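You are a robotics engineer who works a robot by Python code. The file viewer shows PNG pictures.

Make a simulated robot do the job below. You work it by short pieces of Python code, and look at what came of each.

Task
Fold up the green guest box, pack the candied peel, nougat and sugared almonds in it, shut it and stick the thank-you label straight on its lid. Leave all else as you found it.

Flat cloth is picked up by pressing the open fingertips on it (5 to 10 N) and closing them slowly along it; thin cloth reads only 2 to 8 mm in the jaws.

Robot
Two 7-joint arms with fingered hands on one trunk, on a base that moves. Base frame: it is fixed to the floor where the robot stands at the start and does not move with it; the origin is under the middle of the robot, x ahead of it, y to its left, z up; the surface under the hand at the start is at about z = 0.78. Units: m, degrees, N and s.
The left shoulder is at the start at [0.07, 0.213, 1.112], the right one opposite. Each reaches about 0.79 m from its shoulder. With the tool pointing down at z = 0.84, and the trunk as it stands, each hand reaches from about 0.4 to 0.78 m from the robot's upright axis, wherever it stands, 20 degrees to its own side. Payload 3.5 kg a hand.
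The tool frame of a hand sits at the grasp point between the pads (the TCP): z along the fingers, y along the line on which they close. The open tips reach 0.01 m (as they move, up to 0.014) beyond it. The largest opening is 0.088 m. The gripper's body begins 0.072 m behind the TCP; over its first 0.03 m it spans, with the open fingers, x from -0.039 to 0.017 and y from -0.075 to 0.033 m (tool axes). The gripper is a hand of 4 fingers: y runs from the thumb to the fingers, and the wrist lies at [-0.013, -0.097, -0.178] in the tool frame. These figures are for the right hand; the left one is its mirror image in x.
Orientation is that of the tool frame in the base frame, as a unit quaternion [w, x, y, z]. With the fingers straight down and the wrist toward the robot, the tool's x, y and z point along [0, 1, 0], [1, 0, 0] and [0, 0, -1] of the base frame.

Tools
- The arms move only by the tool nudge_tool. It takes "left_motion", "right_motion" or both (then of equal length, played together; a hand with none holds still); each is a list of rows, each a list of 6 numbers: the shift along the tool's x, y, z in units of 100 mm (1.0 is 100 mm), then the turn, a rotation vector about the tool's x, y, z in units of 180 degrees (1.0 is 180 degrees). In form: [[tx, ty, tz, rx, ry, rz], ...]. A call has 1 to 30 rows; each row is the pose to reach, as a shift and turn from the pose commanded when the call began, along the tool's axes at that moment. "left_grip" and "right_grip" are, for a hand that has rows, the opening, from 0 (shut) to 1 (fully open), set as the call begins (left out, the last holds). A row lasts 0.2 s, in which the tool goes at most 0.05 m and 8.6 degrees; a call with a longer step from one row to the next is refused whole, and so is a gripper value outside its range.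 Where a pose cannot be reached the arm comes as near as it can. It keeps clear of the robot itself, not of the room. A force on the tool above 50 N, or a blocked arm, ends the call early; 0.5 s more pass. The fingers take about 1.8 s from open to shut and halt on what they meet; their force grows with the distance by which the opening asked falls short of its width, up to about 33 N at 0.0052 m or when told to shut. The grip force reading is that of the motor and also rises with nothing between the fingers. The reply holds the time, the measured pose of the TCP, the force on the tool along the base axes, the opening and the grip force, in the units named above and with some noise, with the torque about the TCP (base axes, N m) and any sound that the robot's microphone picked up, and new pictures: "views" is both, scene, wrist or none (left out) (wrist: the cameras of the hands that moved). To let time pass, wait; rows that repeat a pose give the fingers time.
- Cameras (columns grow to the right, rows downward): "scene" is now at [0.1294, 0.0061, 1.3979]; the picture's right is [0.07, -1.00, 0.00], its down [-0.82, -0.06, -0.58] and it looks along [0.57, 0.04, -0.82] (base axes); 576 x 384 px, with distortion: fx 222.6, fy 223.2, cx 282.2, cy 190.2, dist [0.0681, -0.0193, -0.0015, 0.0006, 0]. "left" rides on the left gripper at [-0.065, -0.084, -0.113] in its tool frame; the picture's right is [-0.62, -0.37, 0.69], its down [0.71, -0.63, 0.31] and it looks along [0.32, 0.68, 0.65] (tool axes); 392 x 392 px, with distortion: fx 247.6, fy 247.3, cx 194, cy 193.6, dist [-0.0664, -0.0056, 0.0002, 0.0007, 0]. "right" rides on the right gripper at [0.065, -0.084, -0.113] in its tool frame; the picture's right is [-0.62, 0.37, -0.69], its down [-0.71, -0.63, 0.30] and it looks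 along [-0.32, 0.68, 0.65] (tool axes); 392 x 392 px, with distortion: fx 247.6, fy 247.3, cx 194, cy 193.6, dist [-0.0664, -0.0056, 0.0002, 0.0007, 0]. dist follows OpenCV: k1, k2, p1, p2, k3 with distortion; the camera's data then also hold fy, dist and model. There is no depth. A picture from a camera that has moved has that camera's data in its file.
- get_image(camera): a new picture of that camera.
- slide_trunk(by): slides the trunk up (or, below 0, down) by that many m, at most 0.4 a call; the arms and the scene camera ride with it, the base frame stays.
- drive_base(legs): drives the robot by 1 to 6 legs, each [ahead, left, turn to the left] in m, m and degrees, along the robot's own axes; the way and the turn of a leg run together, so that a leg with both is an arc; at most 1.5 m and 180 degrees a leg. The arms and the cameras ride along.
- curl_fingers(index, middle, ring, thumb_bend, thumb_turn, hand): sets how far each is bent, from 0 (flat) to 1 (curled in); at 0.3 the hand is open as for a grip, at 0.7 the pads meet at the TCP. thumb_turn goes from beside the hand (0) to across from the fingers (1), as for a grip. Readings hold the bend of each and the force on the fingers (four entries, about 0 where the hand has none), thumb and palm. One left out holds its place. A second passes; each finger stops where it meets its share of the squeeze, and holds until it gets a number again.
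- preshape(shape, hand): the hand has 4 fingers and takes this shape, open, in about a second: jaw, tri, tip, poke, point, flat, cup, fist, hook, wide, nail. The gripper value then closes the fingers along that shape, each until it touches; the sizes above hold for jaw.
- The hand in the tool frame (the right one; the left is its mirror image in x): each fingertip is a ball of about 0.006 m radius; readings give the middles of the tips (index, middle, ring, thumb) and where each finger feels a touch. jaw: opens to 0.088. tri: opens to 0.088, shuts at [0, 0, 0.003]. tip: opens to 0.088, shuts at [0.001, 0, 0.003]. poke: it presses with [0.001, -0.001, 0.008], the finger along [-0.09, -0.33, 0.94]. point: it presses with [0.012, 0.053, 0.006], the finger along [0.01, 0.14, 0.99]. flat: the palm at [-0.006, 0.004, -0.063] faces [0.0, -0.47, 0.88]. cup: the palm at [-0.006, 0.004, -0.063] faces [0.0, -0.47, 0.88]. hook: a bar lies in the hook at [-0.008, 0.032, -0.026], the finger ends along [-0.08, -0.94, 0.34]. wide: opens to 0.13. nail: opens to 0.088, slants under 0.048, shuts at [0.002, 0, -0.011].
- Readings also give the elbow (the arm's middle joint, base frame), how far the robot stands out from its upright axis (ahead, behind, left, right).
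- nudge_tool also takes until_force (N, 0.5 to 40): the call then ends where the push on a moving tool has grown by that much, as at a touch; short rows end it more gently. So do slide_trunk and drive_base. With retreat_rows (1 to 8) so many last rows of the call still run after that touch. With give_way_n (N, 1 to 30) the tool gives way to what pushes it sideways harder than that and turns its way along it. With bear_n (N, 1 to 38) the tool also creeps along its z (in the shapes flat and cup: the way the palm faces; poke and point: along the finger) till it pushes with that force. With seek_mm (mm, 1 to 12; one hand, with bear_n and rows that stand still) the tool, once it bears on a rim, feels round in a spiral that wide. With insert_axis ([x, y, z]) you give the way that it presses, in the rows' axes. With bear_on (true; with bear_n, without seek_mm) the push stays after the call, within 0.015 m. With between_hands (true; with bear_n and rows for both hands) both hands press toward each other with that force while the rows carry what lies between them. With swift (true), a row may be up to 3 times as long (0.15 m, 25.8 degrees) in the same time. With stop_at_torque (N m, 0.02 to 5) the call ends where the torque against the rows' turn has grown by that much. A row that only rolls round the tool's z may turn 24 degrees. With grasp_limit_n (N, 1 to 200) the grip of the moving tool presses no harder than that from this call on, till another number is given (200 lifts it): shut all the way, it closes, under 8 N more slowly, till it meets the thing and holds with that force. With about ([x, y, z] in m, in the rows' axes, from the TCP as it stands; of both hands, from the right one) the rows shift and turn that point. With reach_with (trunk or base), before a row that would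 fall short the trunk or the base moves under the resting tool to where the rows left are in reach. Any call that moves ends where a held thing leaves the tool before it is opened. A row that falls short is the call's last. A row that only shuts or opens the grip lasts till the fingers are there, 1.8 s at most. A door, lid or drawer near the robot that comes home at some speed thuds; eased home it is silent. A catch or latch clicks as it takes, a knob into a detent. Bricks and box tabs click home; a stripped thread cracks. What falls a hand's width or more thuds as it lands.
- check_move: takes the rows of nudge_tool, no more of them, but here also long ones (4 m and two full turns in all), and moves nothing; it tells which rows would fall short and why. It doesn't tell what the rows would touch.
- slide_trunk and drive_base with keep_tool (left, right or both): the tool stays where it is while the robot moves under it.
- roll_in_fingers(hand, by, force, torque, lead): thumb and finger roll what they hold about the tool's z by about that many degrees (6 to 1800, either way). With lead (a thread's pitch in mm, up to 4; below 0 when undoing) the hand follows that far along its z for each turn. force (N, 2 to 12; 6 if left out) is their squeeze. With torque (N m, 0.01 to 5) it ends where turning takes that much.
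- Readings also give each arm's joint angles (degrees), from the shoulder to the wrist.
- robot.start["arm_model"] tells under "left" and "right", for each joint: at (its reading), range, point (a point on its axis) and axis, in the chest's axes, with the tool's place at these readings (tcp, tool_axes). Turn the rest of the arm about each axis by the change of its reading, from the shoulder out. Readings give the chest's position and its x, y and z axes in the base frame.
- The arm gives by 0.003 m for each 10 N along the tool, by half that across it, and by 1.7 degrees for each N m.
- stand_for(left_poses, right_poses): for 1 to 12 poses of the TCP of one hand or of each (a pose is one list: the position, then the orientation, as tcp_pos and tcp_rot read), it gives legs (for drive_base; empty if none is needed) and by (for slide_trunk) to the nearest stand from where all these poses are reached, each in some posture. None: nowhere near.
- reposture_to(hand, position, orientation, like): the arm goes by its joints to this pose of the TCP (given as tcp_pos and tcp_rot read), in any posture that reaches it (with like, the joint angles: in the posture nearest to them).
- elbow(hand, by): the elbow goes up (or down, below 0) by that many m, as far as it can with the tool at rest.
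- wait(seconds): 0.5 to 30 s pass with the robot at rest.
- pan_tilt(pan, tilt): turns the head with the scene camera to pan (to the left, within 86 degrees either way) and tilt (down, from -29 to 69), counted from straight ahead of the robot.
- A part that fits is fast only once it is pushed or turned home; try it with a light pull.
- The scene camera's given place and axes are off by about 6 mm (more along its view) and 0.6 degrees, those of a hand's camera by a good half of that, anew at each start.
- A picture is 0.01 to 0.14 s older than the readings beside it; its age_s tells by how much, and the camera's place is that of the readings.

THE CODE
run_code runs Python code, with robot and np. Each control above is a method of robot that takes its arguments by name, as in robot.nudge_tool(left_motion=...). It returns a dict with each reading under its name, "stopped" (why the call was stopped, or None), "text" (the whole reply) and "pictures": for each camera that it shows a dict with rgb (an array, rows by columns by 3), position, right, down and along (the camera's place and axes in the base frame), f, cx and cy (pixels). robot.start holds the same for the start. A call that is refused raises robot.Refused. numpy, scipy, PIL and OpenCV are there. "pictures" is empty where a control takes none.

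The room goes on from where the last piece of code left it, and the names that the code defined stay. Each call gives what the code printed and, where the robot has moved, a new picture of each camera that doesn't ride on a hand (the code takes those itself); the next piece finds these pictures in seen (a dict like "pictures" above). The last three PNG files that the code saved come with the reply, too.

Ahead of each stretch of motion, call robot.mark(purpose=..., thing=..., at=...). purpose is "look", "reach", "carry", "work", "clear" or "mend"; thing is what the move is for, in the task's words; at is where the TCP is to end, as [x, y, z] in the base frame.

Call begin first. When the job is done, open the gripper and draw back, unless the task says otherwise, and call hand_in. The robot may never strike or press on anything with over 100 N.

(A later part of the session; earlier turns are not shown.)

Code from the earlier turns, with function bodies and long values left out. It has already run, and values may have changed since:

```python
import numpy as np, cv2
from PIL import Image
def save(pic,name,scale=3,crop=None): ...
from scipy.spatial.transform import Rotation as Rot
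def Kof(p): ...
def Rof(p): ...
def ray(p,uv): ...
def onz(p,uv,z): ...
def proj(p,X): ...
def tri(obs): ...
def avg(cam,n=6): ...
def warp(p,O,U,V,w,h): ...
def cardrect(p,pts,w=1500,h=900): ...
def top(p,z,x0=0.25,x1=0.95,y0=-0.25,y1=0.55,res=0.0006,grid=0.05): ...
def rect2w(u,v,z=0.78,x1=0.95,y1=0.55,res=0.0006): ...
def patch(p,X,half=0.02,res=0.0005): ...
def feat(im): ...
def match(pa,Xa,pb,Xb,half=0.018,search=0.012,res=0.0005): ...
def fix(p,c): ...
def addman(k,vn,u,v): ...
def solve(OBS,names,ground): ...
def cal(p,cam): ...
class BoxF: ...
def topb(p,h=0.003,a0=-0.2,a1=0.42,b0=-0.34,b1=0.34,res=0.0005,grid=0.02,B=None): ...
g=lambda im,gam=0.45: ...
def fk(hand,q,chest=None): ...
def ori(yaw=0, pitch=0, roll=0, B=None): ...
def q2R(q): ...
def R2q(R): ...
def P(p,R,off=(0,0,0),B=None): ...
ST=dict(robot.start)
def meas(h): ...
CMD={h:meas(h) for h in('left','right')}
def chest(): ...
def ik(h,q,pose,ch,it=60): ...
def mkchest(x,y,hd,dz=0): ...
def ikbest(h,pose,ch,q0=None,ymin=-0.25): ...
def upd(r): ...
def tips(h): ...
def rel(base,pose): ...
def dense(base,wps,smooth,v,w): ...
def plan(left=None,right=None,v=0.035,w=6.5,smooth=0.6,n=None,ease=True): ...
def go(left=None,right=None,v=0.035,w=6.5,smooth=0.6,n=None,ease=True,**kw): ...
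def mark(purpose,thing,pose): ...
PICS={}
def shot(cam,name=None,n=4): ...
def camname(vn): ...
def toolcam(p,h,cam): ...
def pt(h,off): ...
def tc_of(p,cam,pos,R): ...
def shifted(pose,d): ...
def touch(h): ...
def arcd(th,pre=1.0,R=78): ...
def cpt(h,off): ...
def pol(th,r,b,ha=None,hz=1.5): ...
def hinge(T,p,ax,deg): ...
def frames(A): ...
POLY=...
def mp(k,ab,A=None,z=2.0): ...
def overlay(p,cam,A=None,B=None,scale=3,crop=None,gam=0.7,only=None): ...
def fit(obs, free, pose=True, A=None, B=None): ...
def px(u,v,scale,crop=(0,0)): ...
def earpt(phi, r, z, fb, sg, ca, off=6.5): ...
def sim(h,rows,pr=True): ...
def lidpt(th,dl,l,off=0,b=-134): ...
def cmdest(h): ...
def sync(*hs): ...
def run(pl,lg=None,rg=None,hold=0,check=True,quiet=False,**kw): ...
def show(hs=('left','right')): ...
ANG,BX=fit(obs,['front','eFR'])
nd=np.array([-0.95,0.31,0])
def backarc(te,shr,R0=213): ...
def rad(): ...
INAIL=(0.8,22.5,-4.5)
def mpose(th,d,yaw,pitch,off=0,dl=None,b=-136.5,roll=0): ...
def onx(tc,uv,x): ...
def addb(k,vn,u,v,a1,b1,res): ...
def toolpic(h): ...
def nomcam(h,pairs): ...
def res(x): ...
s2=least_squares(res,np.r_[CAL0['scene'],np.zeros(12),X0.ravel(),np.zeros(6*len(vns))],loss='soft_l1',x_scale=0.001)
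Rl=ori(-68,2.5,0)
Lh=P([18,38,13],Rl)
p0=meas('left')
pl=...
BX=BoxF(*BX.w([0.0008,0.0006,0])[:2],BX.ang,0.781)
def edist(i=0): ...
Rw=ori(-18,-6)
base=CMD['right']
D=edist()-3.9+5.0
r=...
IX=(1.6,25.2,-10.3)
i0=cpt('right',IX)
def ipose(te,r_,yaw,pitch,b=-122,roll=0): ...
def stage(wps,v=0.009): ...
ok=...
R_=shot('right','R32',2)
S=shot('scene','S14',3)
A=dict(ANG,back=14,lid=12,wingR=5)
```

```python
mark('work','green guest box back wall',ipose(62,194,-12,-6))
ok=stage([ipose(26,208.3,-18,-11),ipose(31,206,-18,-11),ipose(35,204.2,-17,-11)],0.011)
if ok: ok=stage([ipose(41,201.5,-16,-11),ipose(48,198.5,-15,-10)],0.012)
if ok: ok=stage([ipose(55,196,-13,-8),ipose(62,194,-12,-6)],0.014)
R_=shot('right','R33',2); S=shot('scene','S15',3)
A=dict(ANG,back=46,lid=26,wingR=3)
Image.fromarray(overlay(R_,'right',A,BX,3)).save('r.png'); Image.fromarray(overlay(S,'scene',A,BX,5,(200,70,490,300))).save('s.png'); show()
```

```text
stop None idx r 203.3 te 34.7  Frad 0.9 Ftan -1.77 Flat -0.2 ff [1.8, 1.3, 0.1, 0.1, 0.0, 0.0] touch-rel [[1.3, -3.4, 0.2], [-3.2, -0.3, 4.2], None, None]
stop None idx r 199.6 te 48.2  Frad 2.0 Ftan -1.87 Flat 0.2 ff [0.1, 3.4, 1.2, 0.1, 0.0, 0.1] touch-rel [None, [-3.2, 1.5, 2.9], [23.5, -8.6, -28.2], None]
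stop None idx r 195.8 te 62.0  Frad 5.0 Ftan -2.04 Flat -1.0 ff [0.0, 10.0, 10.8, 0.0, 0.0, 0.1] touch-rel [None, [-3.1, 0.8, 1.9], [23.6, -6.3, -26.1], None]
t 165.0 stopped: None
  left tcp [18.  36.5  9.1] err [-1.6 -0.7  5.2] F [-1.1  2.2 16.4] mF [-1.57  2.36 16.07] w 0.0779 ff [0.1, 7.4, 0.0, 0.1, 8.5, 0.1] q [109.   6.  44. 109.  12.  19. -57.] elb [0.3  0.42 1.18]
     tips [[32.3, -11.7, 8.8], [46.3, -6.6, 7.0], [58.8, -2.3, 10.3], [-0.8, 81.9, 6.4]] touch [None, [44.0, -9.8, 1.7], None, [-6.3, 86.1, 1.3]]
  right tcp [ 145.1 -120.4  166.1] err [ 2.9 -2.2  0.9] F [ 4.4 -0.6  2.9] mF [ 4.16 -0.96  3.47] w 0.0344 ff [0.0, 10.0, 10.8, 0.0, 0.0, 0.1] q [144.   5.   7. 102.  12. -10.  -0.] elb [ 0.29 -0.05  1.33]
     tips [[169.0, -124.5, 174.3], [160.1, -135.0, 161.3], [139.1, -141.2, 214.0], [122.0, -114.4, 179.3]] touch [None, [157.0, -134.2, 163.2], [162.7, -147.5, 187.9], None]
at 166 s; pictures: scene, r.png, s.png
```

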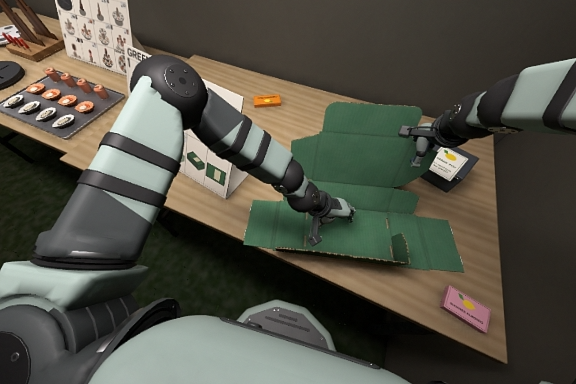

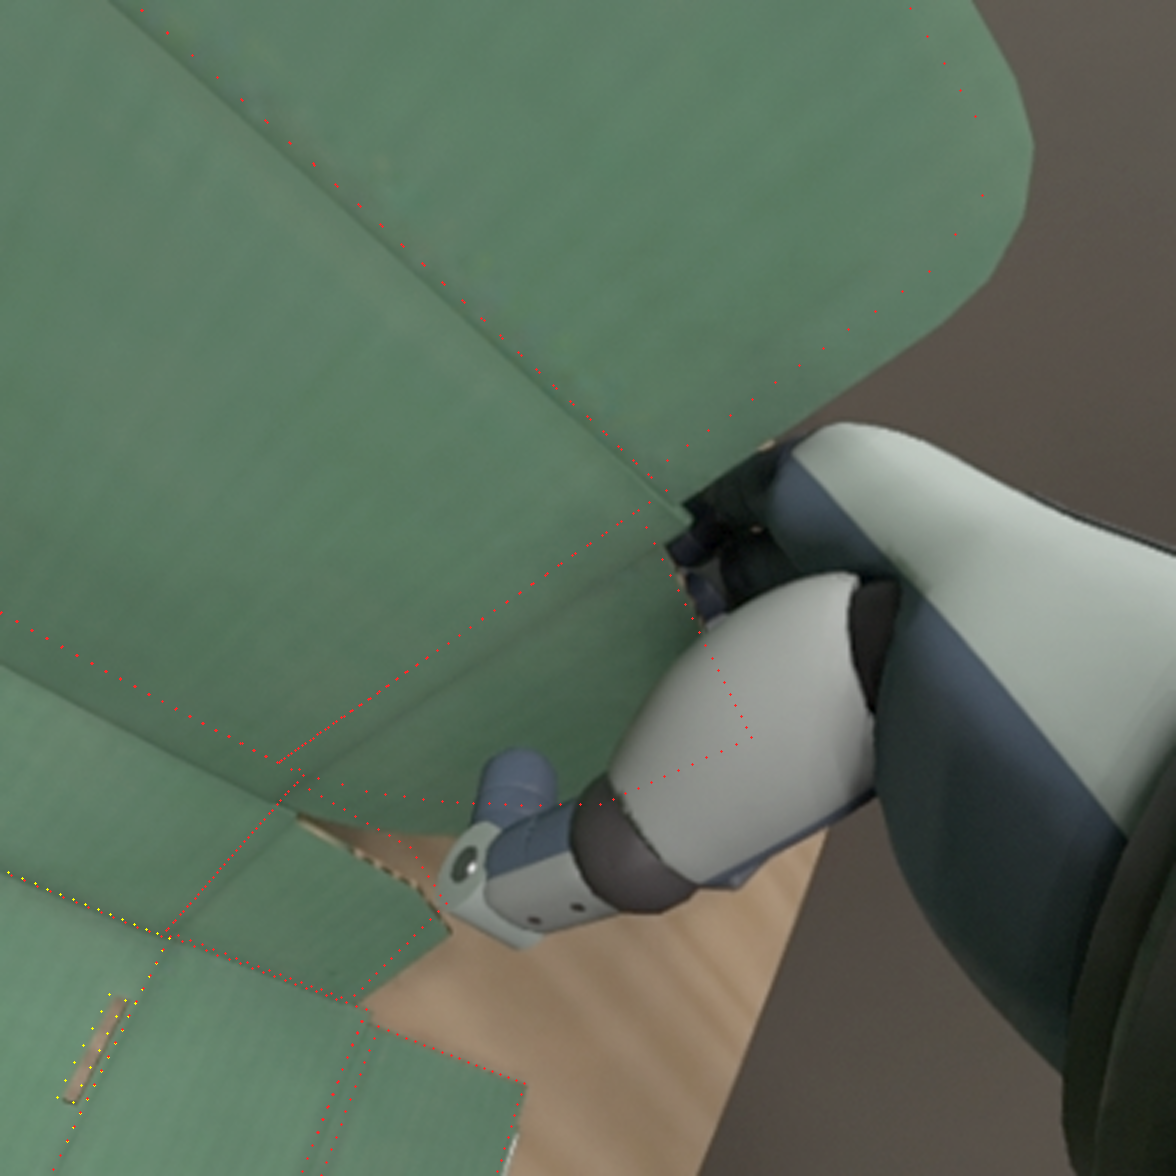

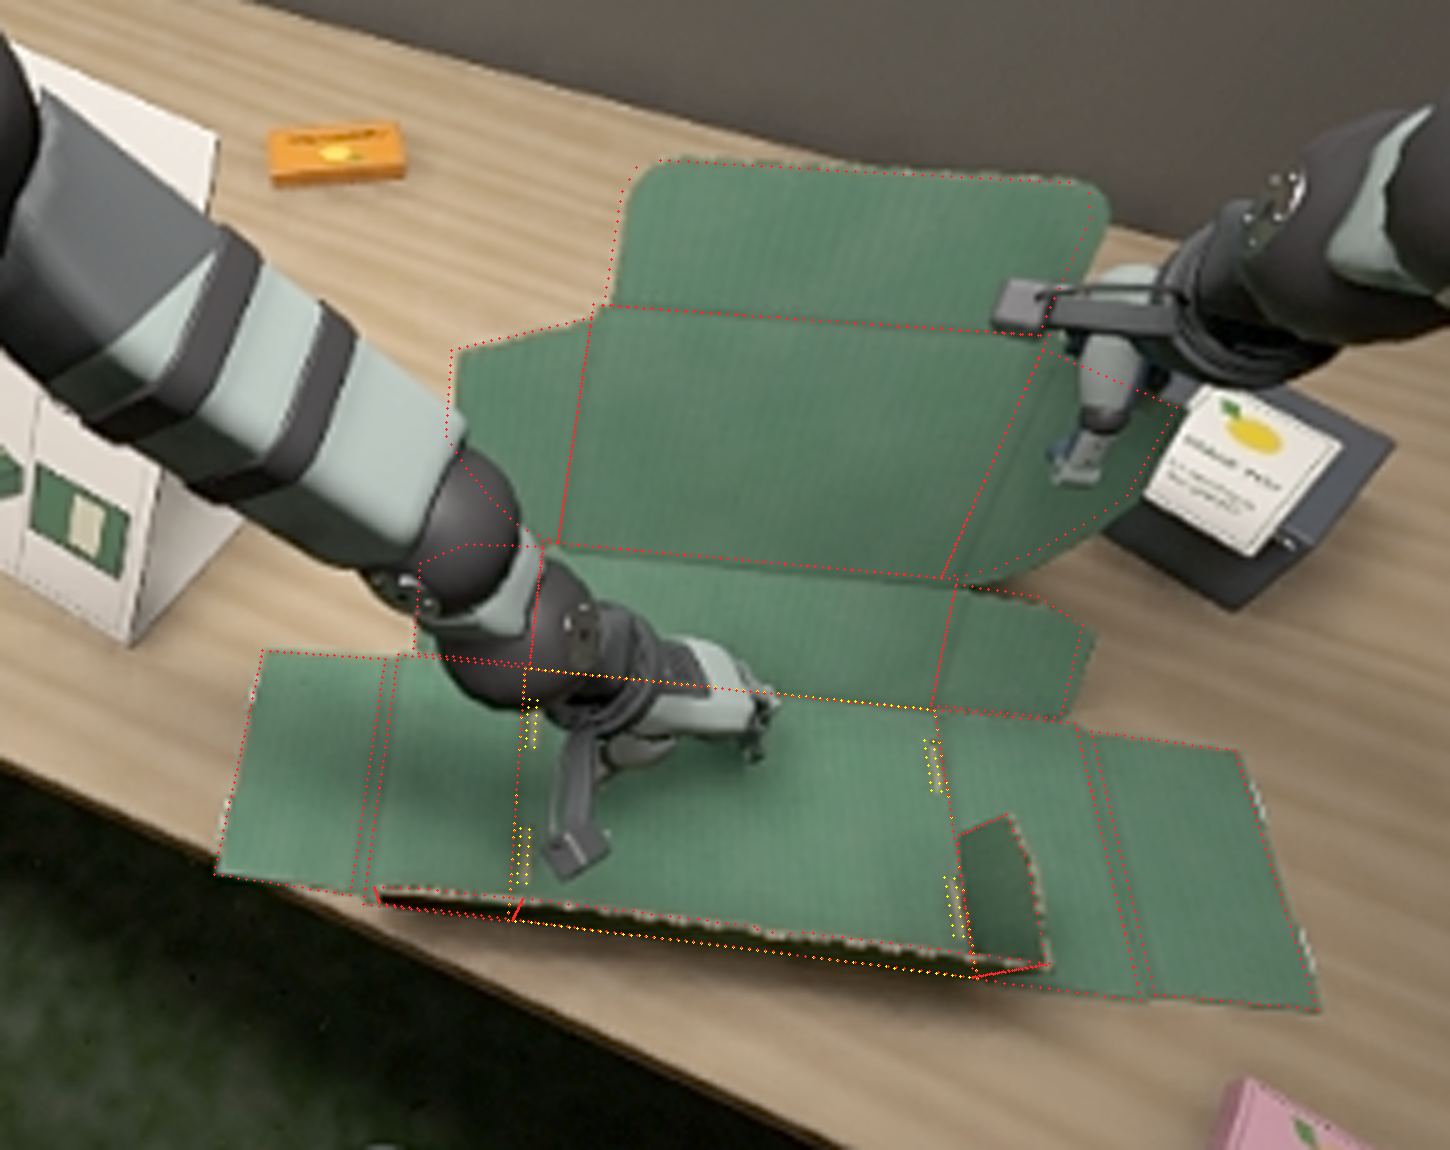

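```python
def rotb(pose,deg,c=(77,0,1.5),ax=(0,-1,0),B=None):
    B=B or BX; Rr=Rot.from_rotvec(B.R@np.array(ax,float)*np.radians(deg)).as_matrix(); cw=B.w(np.array(c)/1000)
    return (cw+Rr@(pose[0]-cw),Rr@pose[1])
R_=PICS['R33'];S=PICS['S15'];c7=(200,70)
A2,_=fit([(R_,'right','lid',(156,-109),px(298,816,3)),(R_,'right','lid',(305,-109),px(693,518,3)),(R_,'right','eBR',(136,-189),px(451,932,3)),(S,'scene','eBR',(136,-189),px(1095,636,5,c7)),(S,'scene','wingL',(274,179),px(458,351,5,c7))],['back','lid'],pose=False,A=dict(ANG,back=50,lid=20))
base=CMD['right']; mtip=cpt('right',(-10,19,3.5))
b2=rotb(shifted(base,[1.0,0,2.0]),3.0,c=mtip)
wps=[rotb(b2,7),rotb(b2,14),rotb(b2,21),rotb(b2,26)]
pl=plan(right=wps,v=0.016,w=5,smooth=0.3); sim('right',pl['right'])
mark('work','green guest box back wall',wps[-1])
r=run(pl,hold=2)
R_=shot('right','R34',2); S=shot('scene','S16',3)
A=dict(ANG,back=78,lid=17,wingR=0)
Image.fromarray(overlay(R_,'right',A,BX,3)).save('r.png'); Image.fromarray(overlay(S,'scene',A,BX,5,(200,70,490,300))).save('s.png')
```

```text
fit {'back': np.float64(58.4), 'lid': np.float64(12.5)} dpose  res [10.4  0.3  1.5  0.6  1.7]
right sim: maxerr 0.0002 minmargin 5 elbow y range -0.106 -0.053 end q [154.  15.   3. 139.   5.  45.  -4.]
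t 168.4 stopped: None
  right tcp [  64.2 -120.6  178.8] err [ 0.3 -2.5  0.3] F [ 0.7 -2.3  2.9] mF [ 1.05 -1.76  2.79] w 0.034 ff [0.0, 4.1, 5.4, 0.0, 0.0, 0.0] q [154.  14.   3. 139.   6.  44.  -3.] elb [ 0.26 -0.1   1.36]
     tips [[81.9, -124.1, 198.0], [77.2, -132.2, 180.2], [36.1, -141.3, 218.1], [37.6, -114.7, 179.3]] touch [None, [74.7, -132.1, 179.4], [67.4, -147.2, 205.8], None]
at 169 s; pictures: scene, r.png, s.png
```

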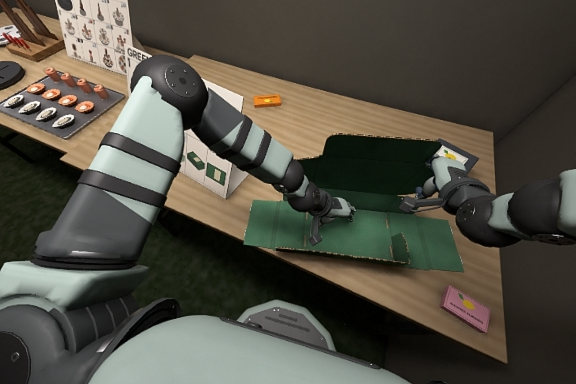

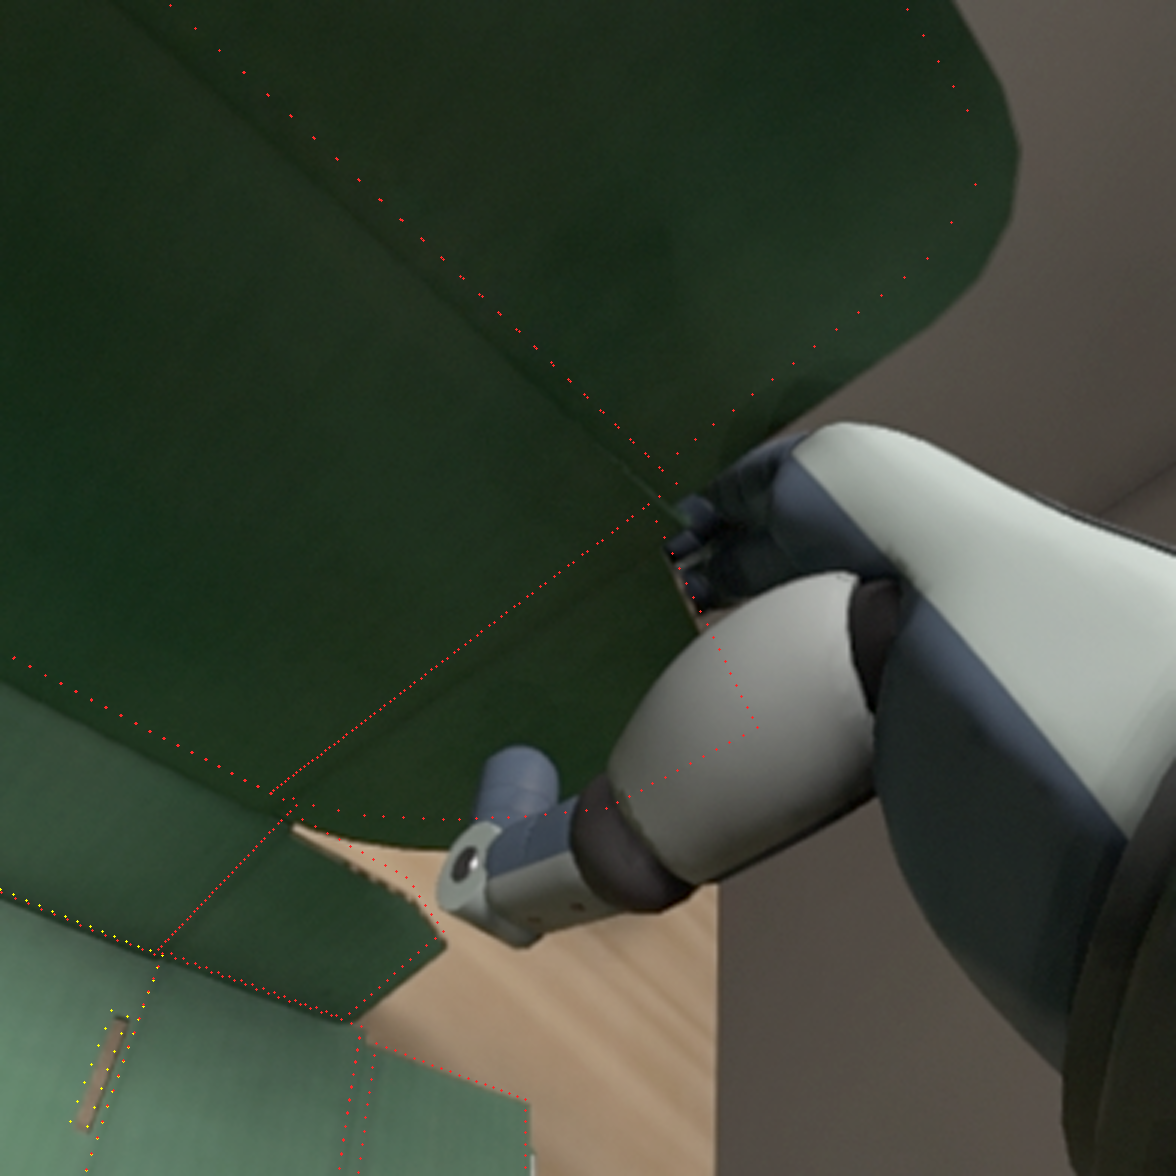

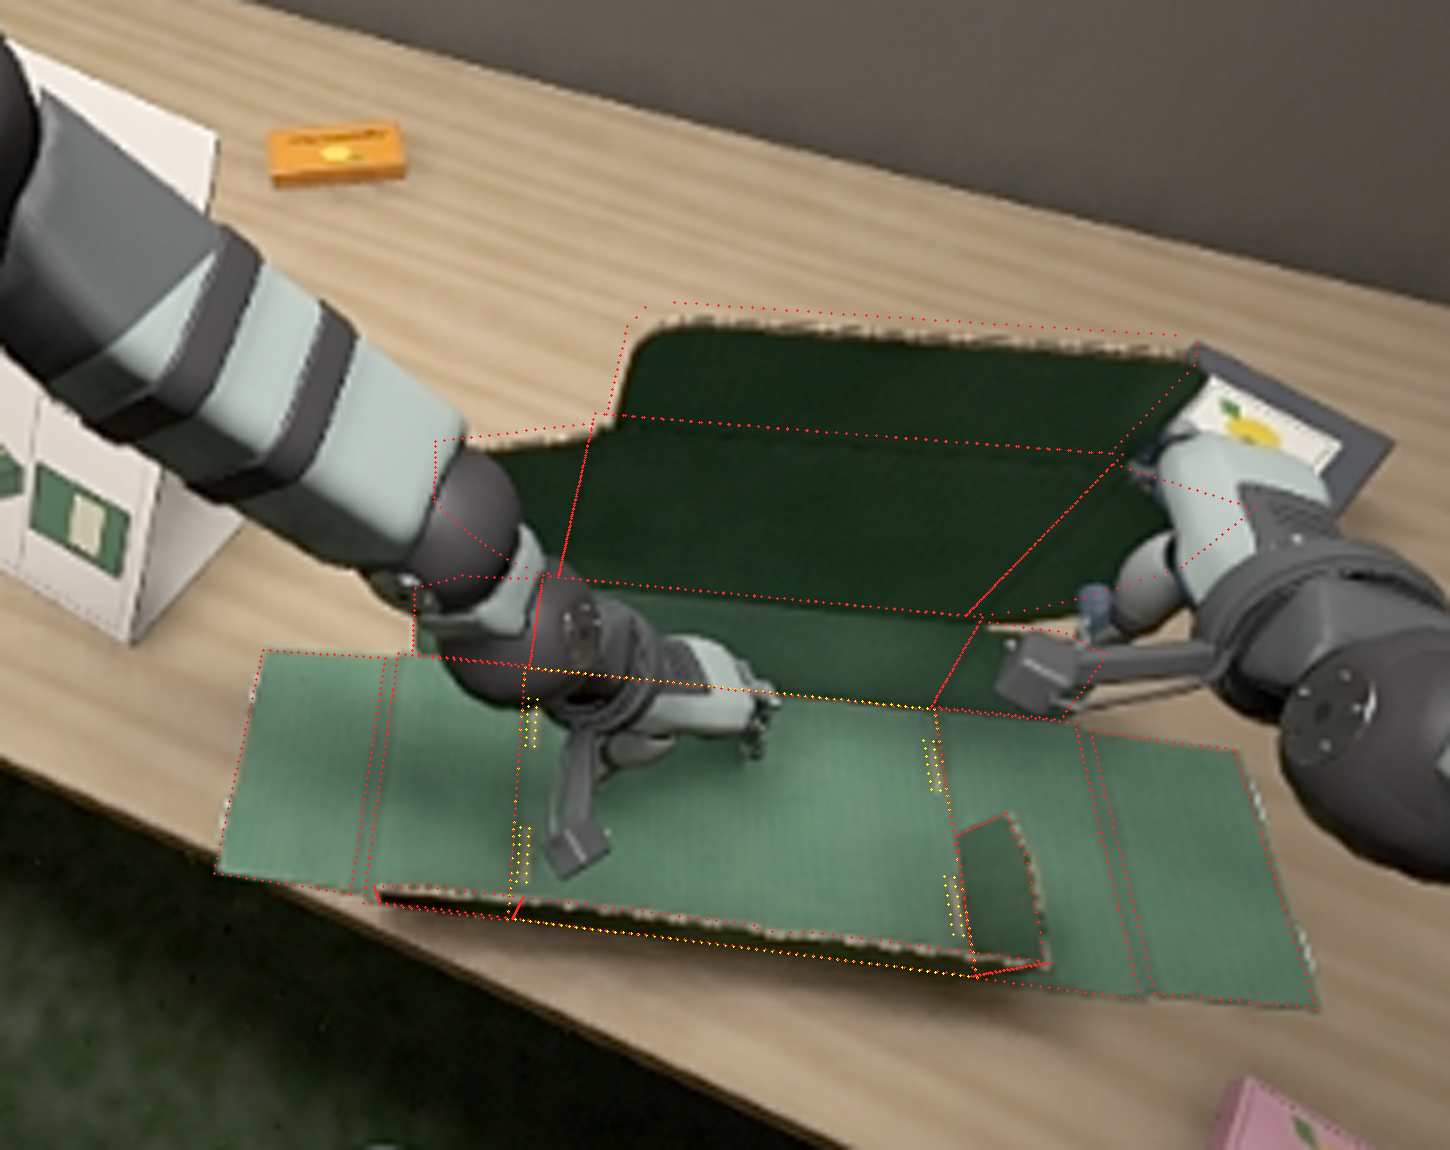

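```python
base=CMD['right']; mtip=cpt('right',(-10,19,3.5))
b1=rotb(shifted(base,[0,0,3]),4,c=mtip); b2=rotb(shifted(base,[0,0,12]),8,c=mtip); b3=rotb(shifted(base,[4,-3,48]),6,c=mtip)
wps=[rotb(b1,-10),rotb(b1,-21),rotb(b1,-30),rotb(b2,-36),rotb(b3,-37)]
pl=plan(right=wps,v=0.02,w=6,smooth=0.3); sim('right',pl['right'])
mark('clear','green guest box back wall',wps[-1])
r=run(pl)
r=robot.preshape(shape='jaw',hand='right'); upd(r); show(['right'])
R_=shot('right','R35',3); S=shot('scene','S17',6)
A=dict(ANG,back=48,lid=3,wingR=0)
Image.fromarray(overlay(R_,'right',A,BX,3)).save('r.png'); Image.fromarray(overlay(S,'scene',A,BX,5,(200,70,490,300))).save('s.png')
```

```text
right sim: maxerr 0.0002 minmargin 8 elbow y range -0.097 -0.031 end q [136.   3.   7.  81.  12. -26.  -2.]
t 172.3 stopped: None
  right tcp [ 202.  -122.9  187.9] err [ 1.5 -1.7 -0.4] F [0.6 0.2 0.5] mF None w 0.0339 ff [0.0, 0.1, 0.0, 0.1, 0.0, 0.1] q [136.   3.   7.  82.  12. -25.  -2.] elb [ 0.32 -0.03  1.3 ]
     tips [[226.8, -127.8, 195.6], [216.6, -135.9, 181.7], [198.3, -143.8, 236.0], [179.5, -117.0, 202.1]] touch None
t 173.3 stopped: None
  right tcp [ 201.8 -122.8  188. ] err [ 1.3 -1.7 -0.3] F [-0.9 -0.3 -1. ] mF None w 0.0813 ff [0.0, 0.1, 0.0, 0.1, 0.1, 0.1] q [136.   3.   7.  82.  12. -25.  -2.] elb [ 0.32 -0.03  1.3 ]
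     tips [[247.7, -129.3, 178.3], [243.4, -142.2, 177.8], [240.5, -155.8, 181.3], [153.8, -112.6, 192.7]] touch None
at 175 s; pictures: scene, r.png, s.png
```

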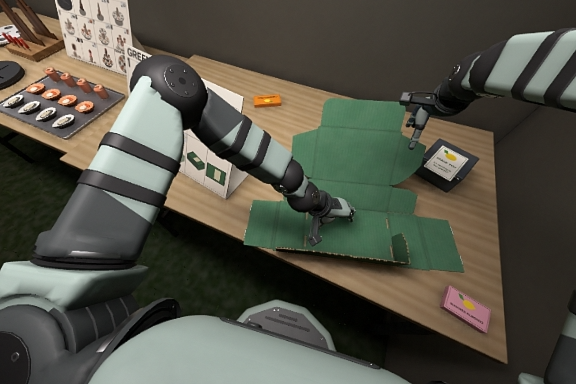

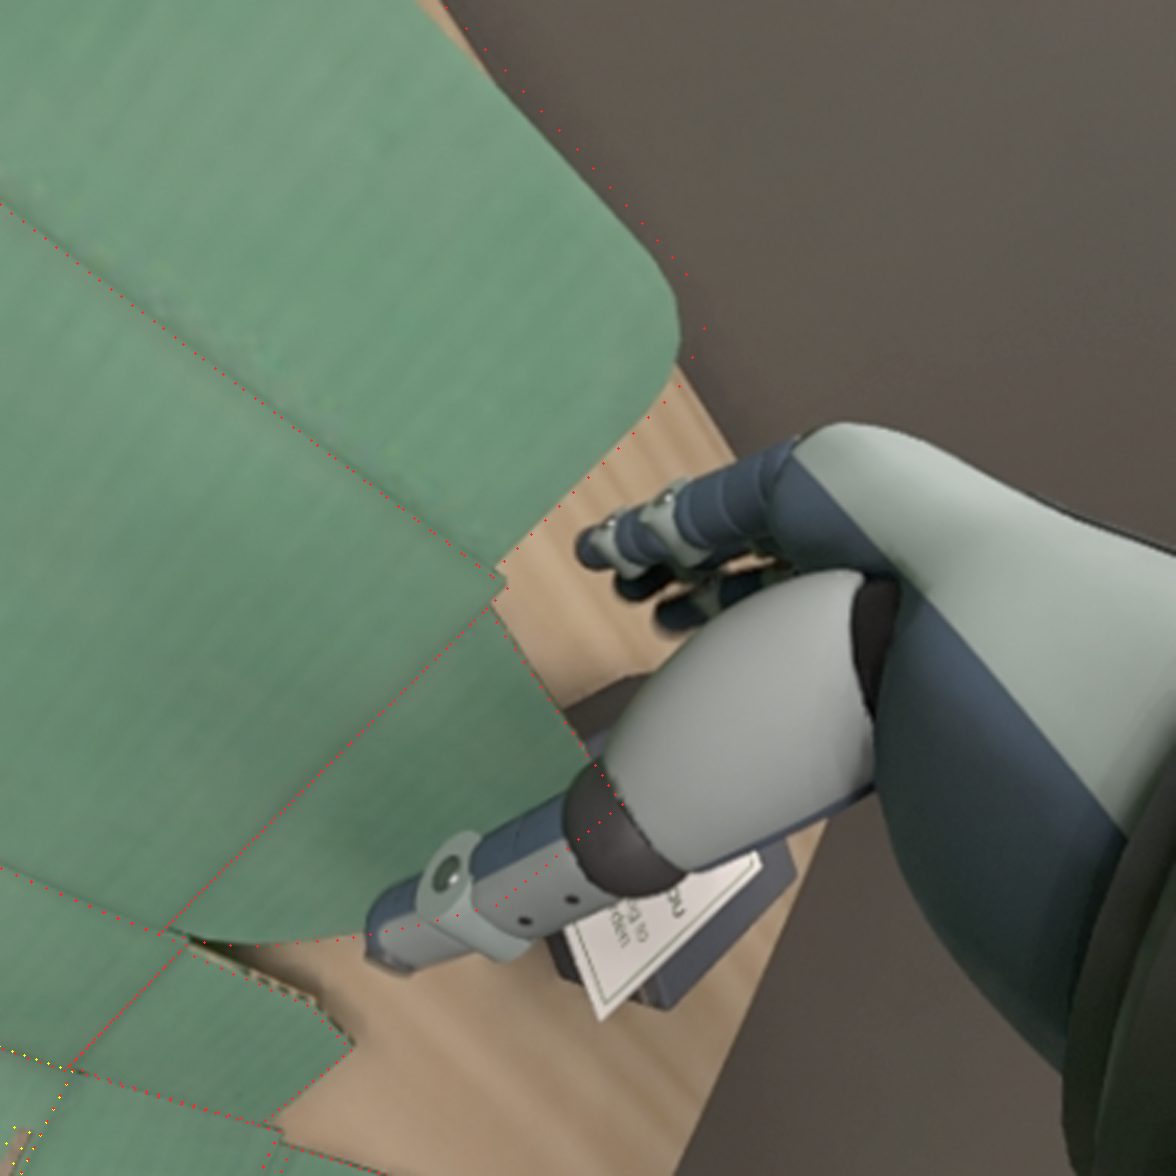

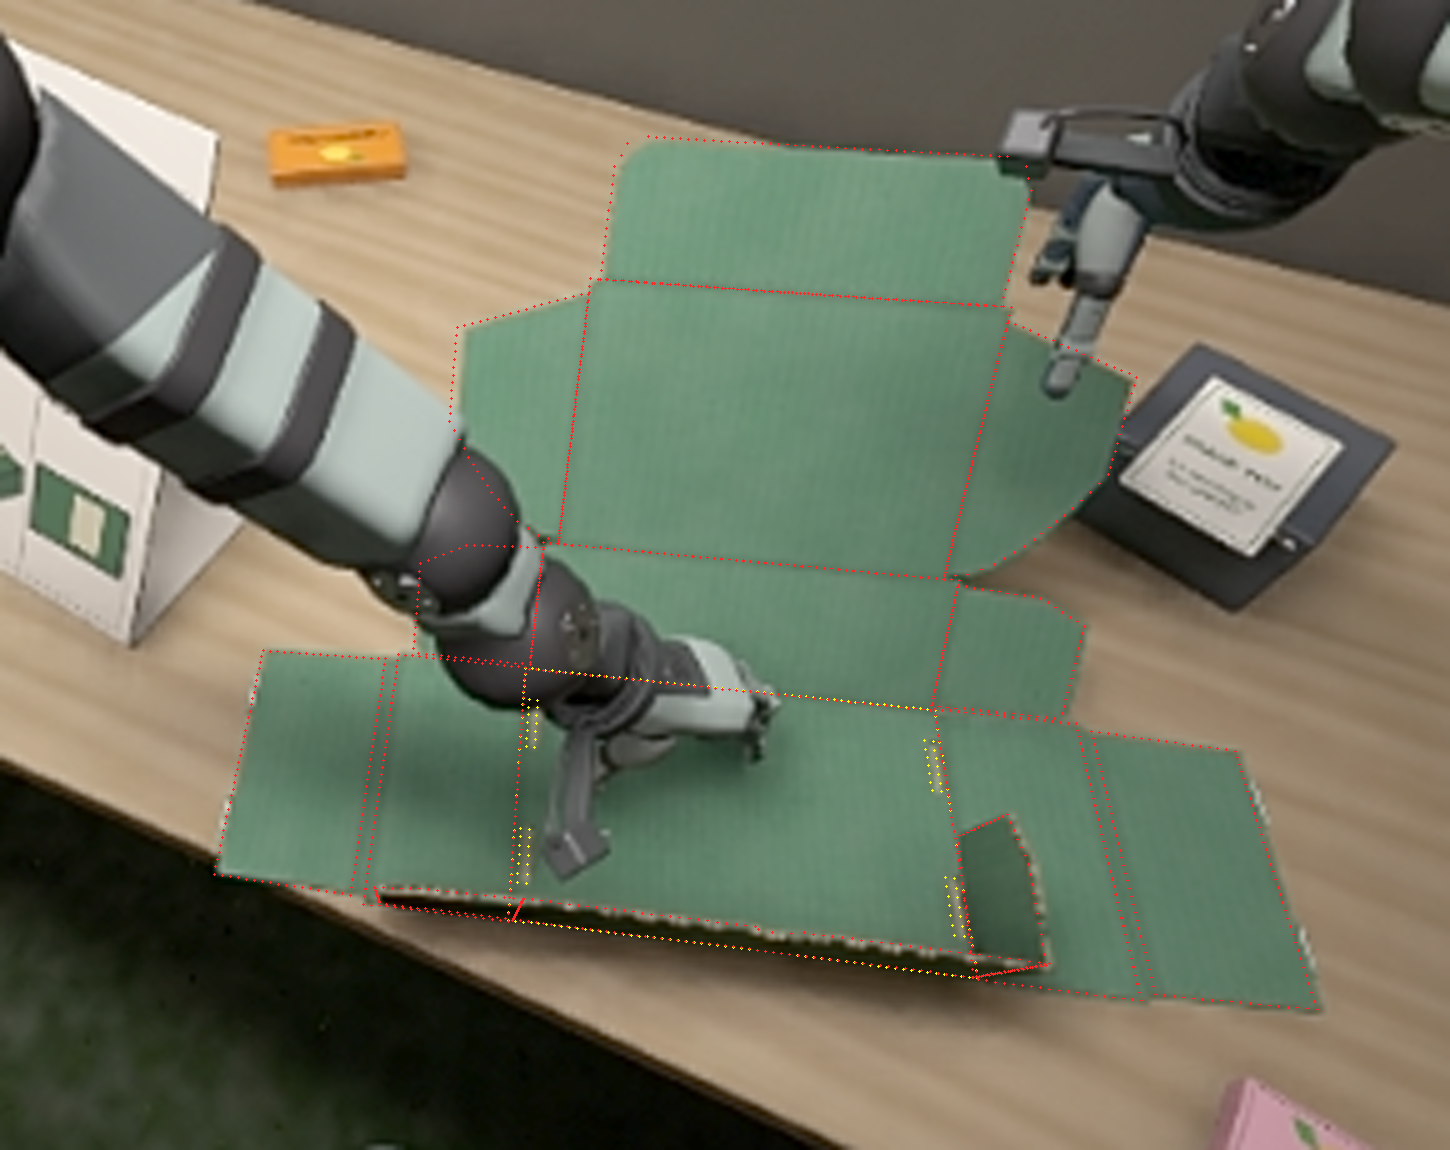

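```python
import inspect
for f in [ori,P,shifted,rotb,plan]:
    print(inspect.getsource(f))
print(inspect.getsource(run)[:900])
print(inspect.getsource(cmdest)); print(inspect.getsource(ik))
print(ANG); print({k:v for k,v in POLY.items()})
ANG['back']=48;ANG['lid']=3
s=shot('scene','s40'); Image.fromarray(overlay(s,'scene',scale=3,crop=(100,20,576,340))).save('a.png')
l=shot('left','l40'); r=shot('right','r40')
Image.fromarray(np.hstack([overlay(l,'left',scale=2),overlay(r,'right',scale=2)])).save('b.png')
save(s,'c.png',3)
```

```text
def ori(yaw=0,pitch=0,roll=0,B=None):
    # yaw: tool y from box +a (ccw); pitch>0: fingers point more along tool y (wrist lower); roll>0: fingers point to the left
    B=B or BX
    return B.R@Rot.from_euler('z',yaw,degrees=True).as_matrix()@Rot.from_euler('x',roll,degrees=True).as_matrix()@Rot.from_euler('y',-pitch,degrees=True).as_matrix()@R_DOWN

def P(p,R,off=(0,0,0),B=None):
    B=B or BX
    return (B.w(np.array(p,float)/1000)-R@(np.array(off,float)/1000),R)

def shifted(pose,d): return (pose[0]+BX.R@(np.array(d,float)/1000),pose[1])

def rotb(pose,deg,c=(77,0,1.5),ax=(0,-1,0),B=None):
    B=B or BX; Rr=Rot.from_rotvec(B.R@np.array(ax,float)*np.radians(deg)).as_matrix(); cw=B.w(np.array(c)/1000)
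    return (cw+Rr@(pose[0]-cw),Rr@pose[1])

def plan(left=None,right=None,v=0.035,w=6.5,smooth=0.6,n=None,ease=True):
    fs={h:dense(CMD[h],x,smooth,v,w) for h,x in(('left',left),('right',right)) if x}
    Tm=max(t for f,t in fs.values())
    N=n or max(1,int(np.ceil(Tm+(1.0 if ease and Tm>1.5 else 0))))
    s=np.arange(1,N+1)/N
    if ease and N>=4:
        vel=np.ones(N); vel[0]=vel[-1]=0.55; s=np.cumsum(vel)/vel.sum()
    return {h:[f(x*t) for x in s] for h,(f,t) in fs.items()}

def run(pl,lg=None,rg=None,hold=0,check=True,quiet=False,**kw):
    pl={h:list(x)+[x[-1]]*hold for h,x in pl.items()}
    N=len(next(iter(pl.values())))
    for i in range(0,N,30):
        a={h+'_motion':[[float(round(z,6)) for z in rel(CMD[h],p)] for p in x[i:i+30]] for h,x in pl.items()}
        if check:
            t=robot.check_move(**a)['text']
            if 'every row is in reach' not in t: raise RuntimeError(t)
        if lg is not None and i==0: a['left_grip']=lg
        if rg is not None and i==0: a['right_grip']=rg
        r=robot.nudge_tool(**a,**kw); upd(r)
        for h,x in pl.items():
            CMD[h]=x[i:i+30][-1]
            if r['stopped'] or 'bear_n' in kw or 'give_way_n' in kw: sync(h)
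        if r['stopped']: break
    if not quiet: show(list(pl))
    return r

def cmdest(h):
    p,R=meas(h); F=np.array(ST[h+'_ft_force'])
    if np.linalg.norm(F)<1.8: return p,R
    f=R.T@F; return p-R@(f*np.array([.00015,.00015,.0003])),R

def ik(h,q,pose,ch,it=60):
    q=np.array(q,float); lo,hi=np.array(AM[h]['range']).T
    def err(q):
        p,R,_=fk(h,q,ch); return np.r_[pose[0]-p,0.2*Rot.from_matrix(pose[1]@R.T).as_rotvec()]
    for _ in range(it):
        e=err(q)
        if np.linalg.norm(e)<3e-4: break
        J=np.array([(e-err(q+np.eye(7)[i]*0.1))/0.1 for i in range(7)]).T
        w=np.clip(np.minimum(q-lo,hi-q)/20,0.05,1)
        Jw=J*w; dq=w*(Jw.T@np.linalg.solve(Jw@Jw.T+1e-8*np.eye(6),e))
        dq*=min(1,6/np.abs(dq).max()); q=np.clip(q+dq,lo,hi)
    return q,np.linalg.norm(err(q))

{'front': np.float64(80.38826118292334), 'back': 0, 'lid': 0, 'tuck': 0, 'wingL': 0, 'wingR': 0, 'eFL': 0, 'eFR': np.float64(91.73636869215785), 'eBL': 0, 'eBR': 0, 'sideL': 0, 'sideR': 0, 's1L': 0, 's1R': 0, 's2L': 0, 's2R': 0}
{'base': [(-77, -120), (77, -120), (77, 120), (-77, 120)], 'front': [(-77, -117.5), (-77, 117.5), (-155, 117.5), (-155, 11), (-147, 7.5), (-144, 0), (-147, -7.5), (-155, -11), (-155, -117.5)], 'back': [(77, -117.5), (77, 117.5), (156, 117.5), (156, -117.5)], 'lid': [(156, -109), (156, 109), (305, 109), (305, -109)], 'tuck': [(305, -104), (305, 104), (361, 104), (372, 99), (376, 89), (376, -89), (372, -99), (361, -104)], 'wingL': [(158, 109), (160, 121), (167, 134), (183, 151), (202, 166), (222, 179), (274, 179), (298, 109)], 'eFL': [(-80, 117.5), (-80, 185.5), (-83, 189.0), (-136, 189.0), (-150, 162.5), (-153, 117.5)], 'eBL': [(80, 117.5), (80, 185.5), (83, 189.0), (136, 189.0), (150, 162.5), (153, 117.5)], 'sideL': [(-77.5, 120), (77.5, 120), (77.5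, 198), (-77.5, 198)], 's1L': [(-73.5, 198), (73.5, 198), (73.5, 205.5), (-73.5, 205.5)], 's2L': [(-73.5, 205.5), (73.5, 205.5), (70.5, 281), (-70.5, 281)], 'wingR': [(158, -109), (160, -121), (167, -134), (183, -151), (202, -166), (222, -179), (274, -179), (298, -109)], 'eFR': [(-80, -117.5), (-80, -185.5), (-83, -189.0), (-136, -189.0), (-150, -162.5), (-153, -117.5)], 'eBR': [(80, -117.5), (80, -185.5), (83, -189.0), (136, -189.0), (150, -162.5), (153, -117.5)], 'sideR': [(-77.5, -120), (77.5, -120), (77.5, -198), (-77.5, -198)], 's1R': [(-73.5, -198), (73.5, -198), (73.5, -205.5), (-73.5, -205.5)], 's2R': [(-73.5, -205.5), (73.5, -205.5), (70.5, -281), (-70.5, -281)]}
at 179 s; pictures: a.png, b.png, c.png
```

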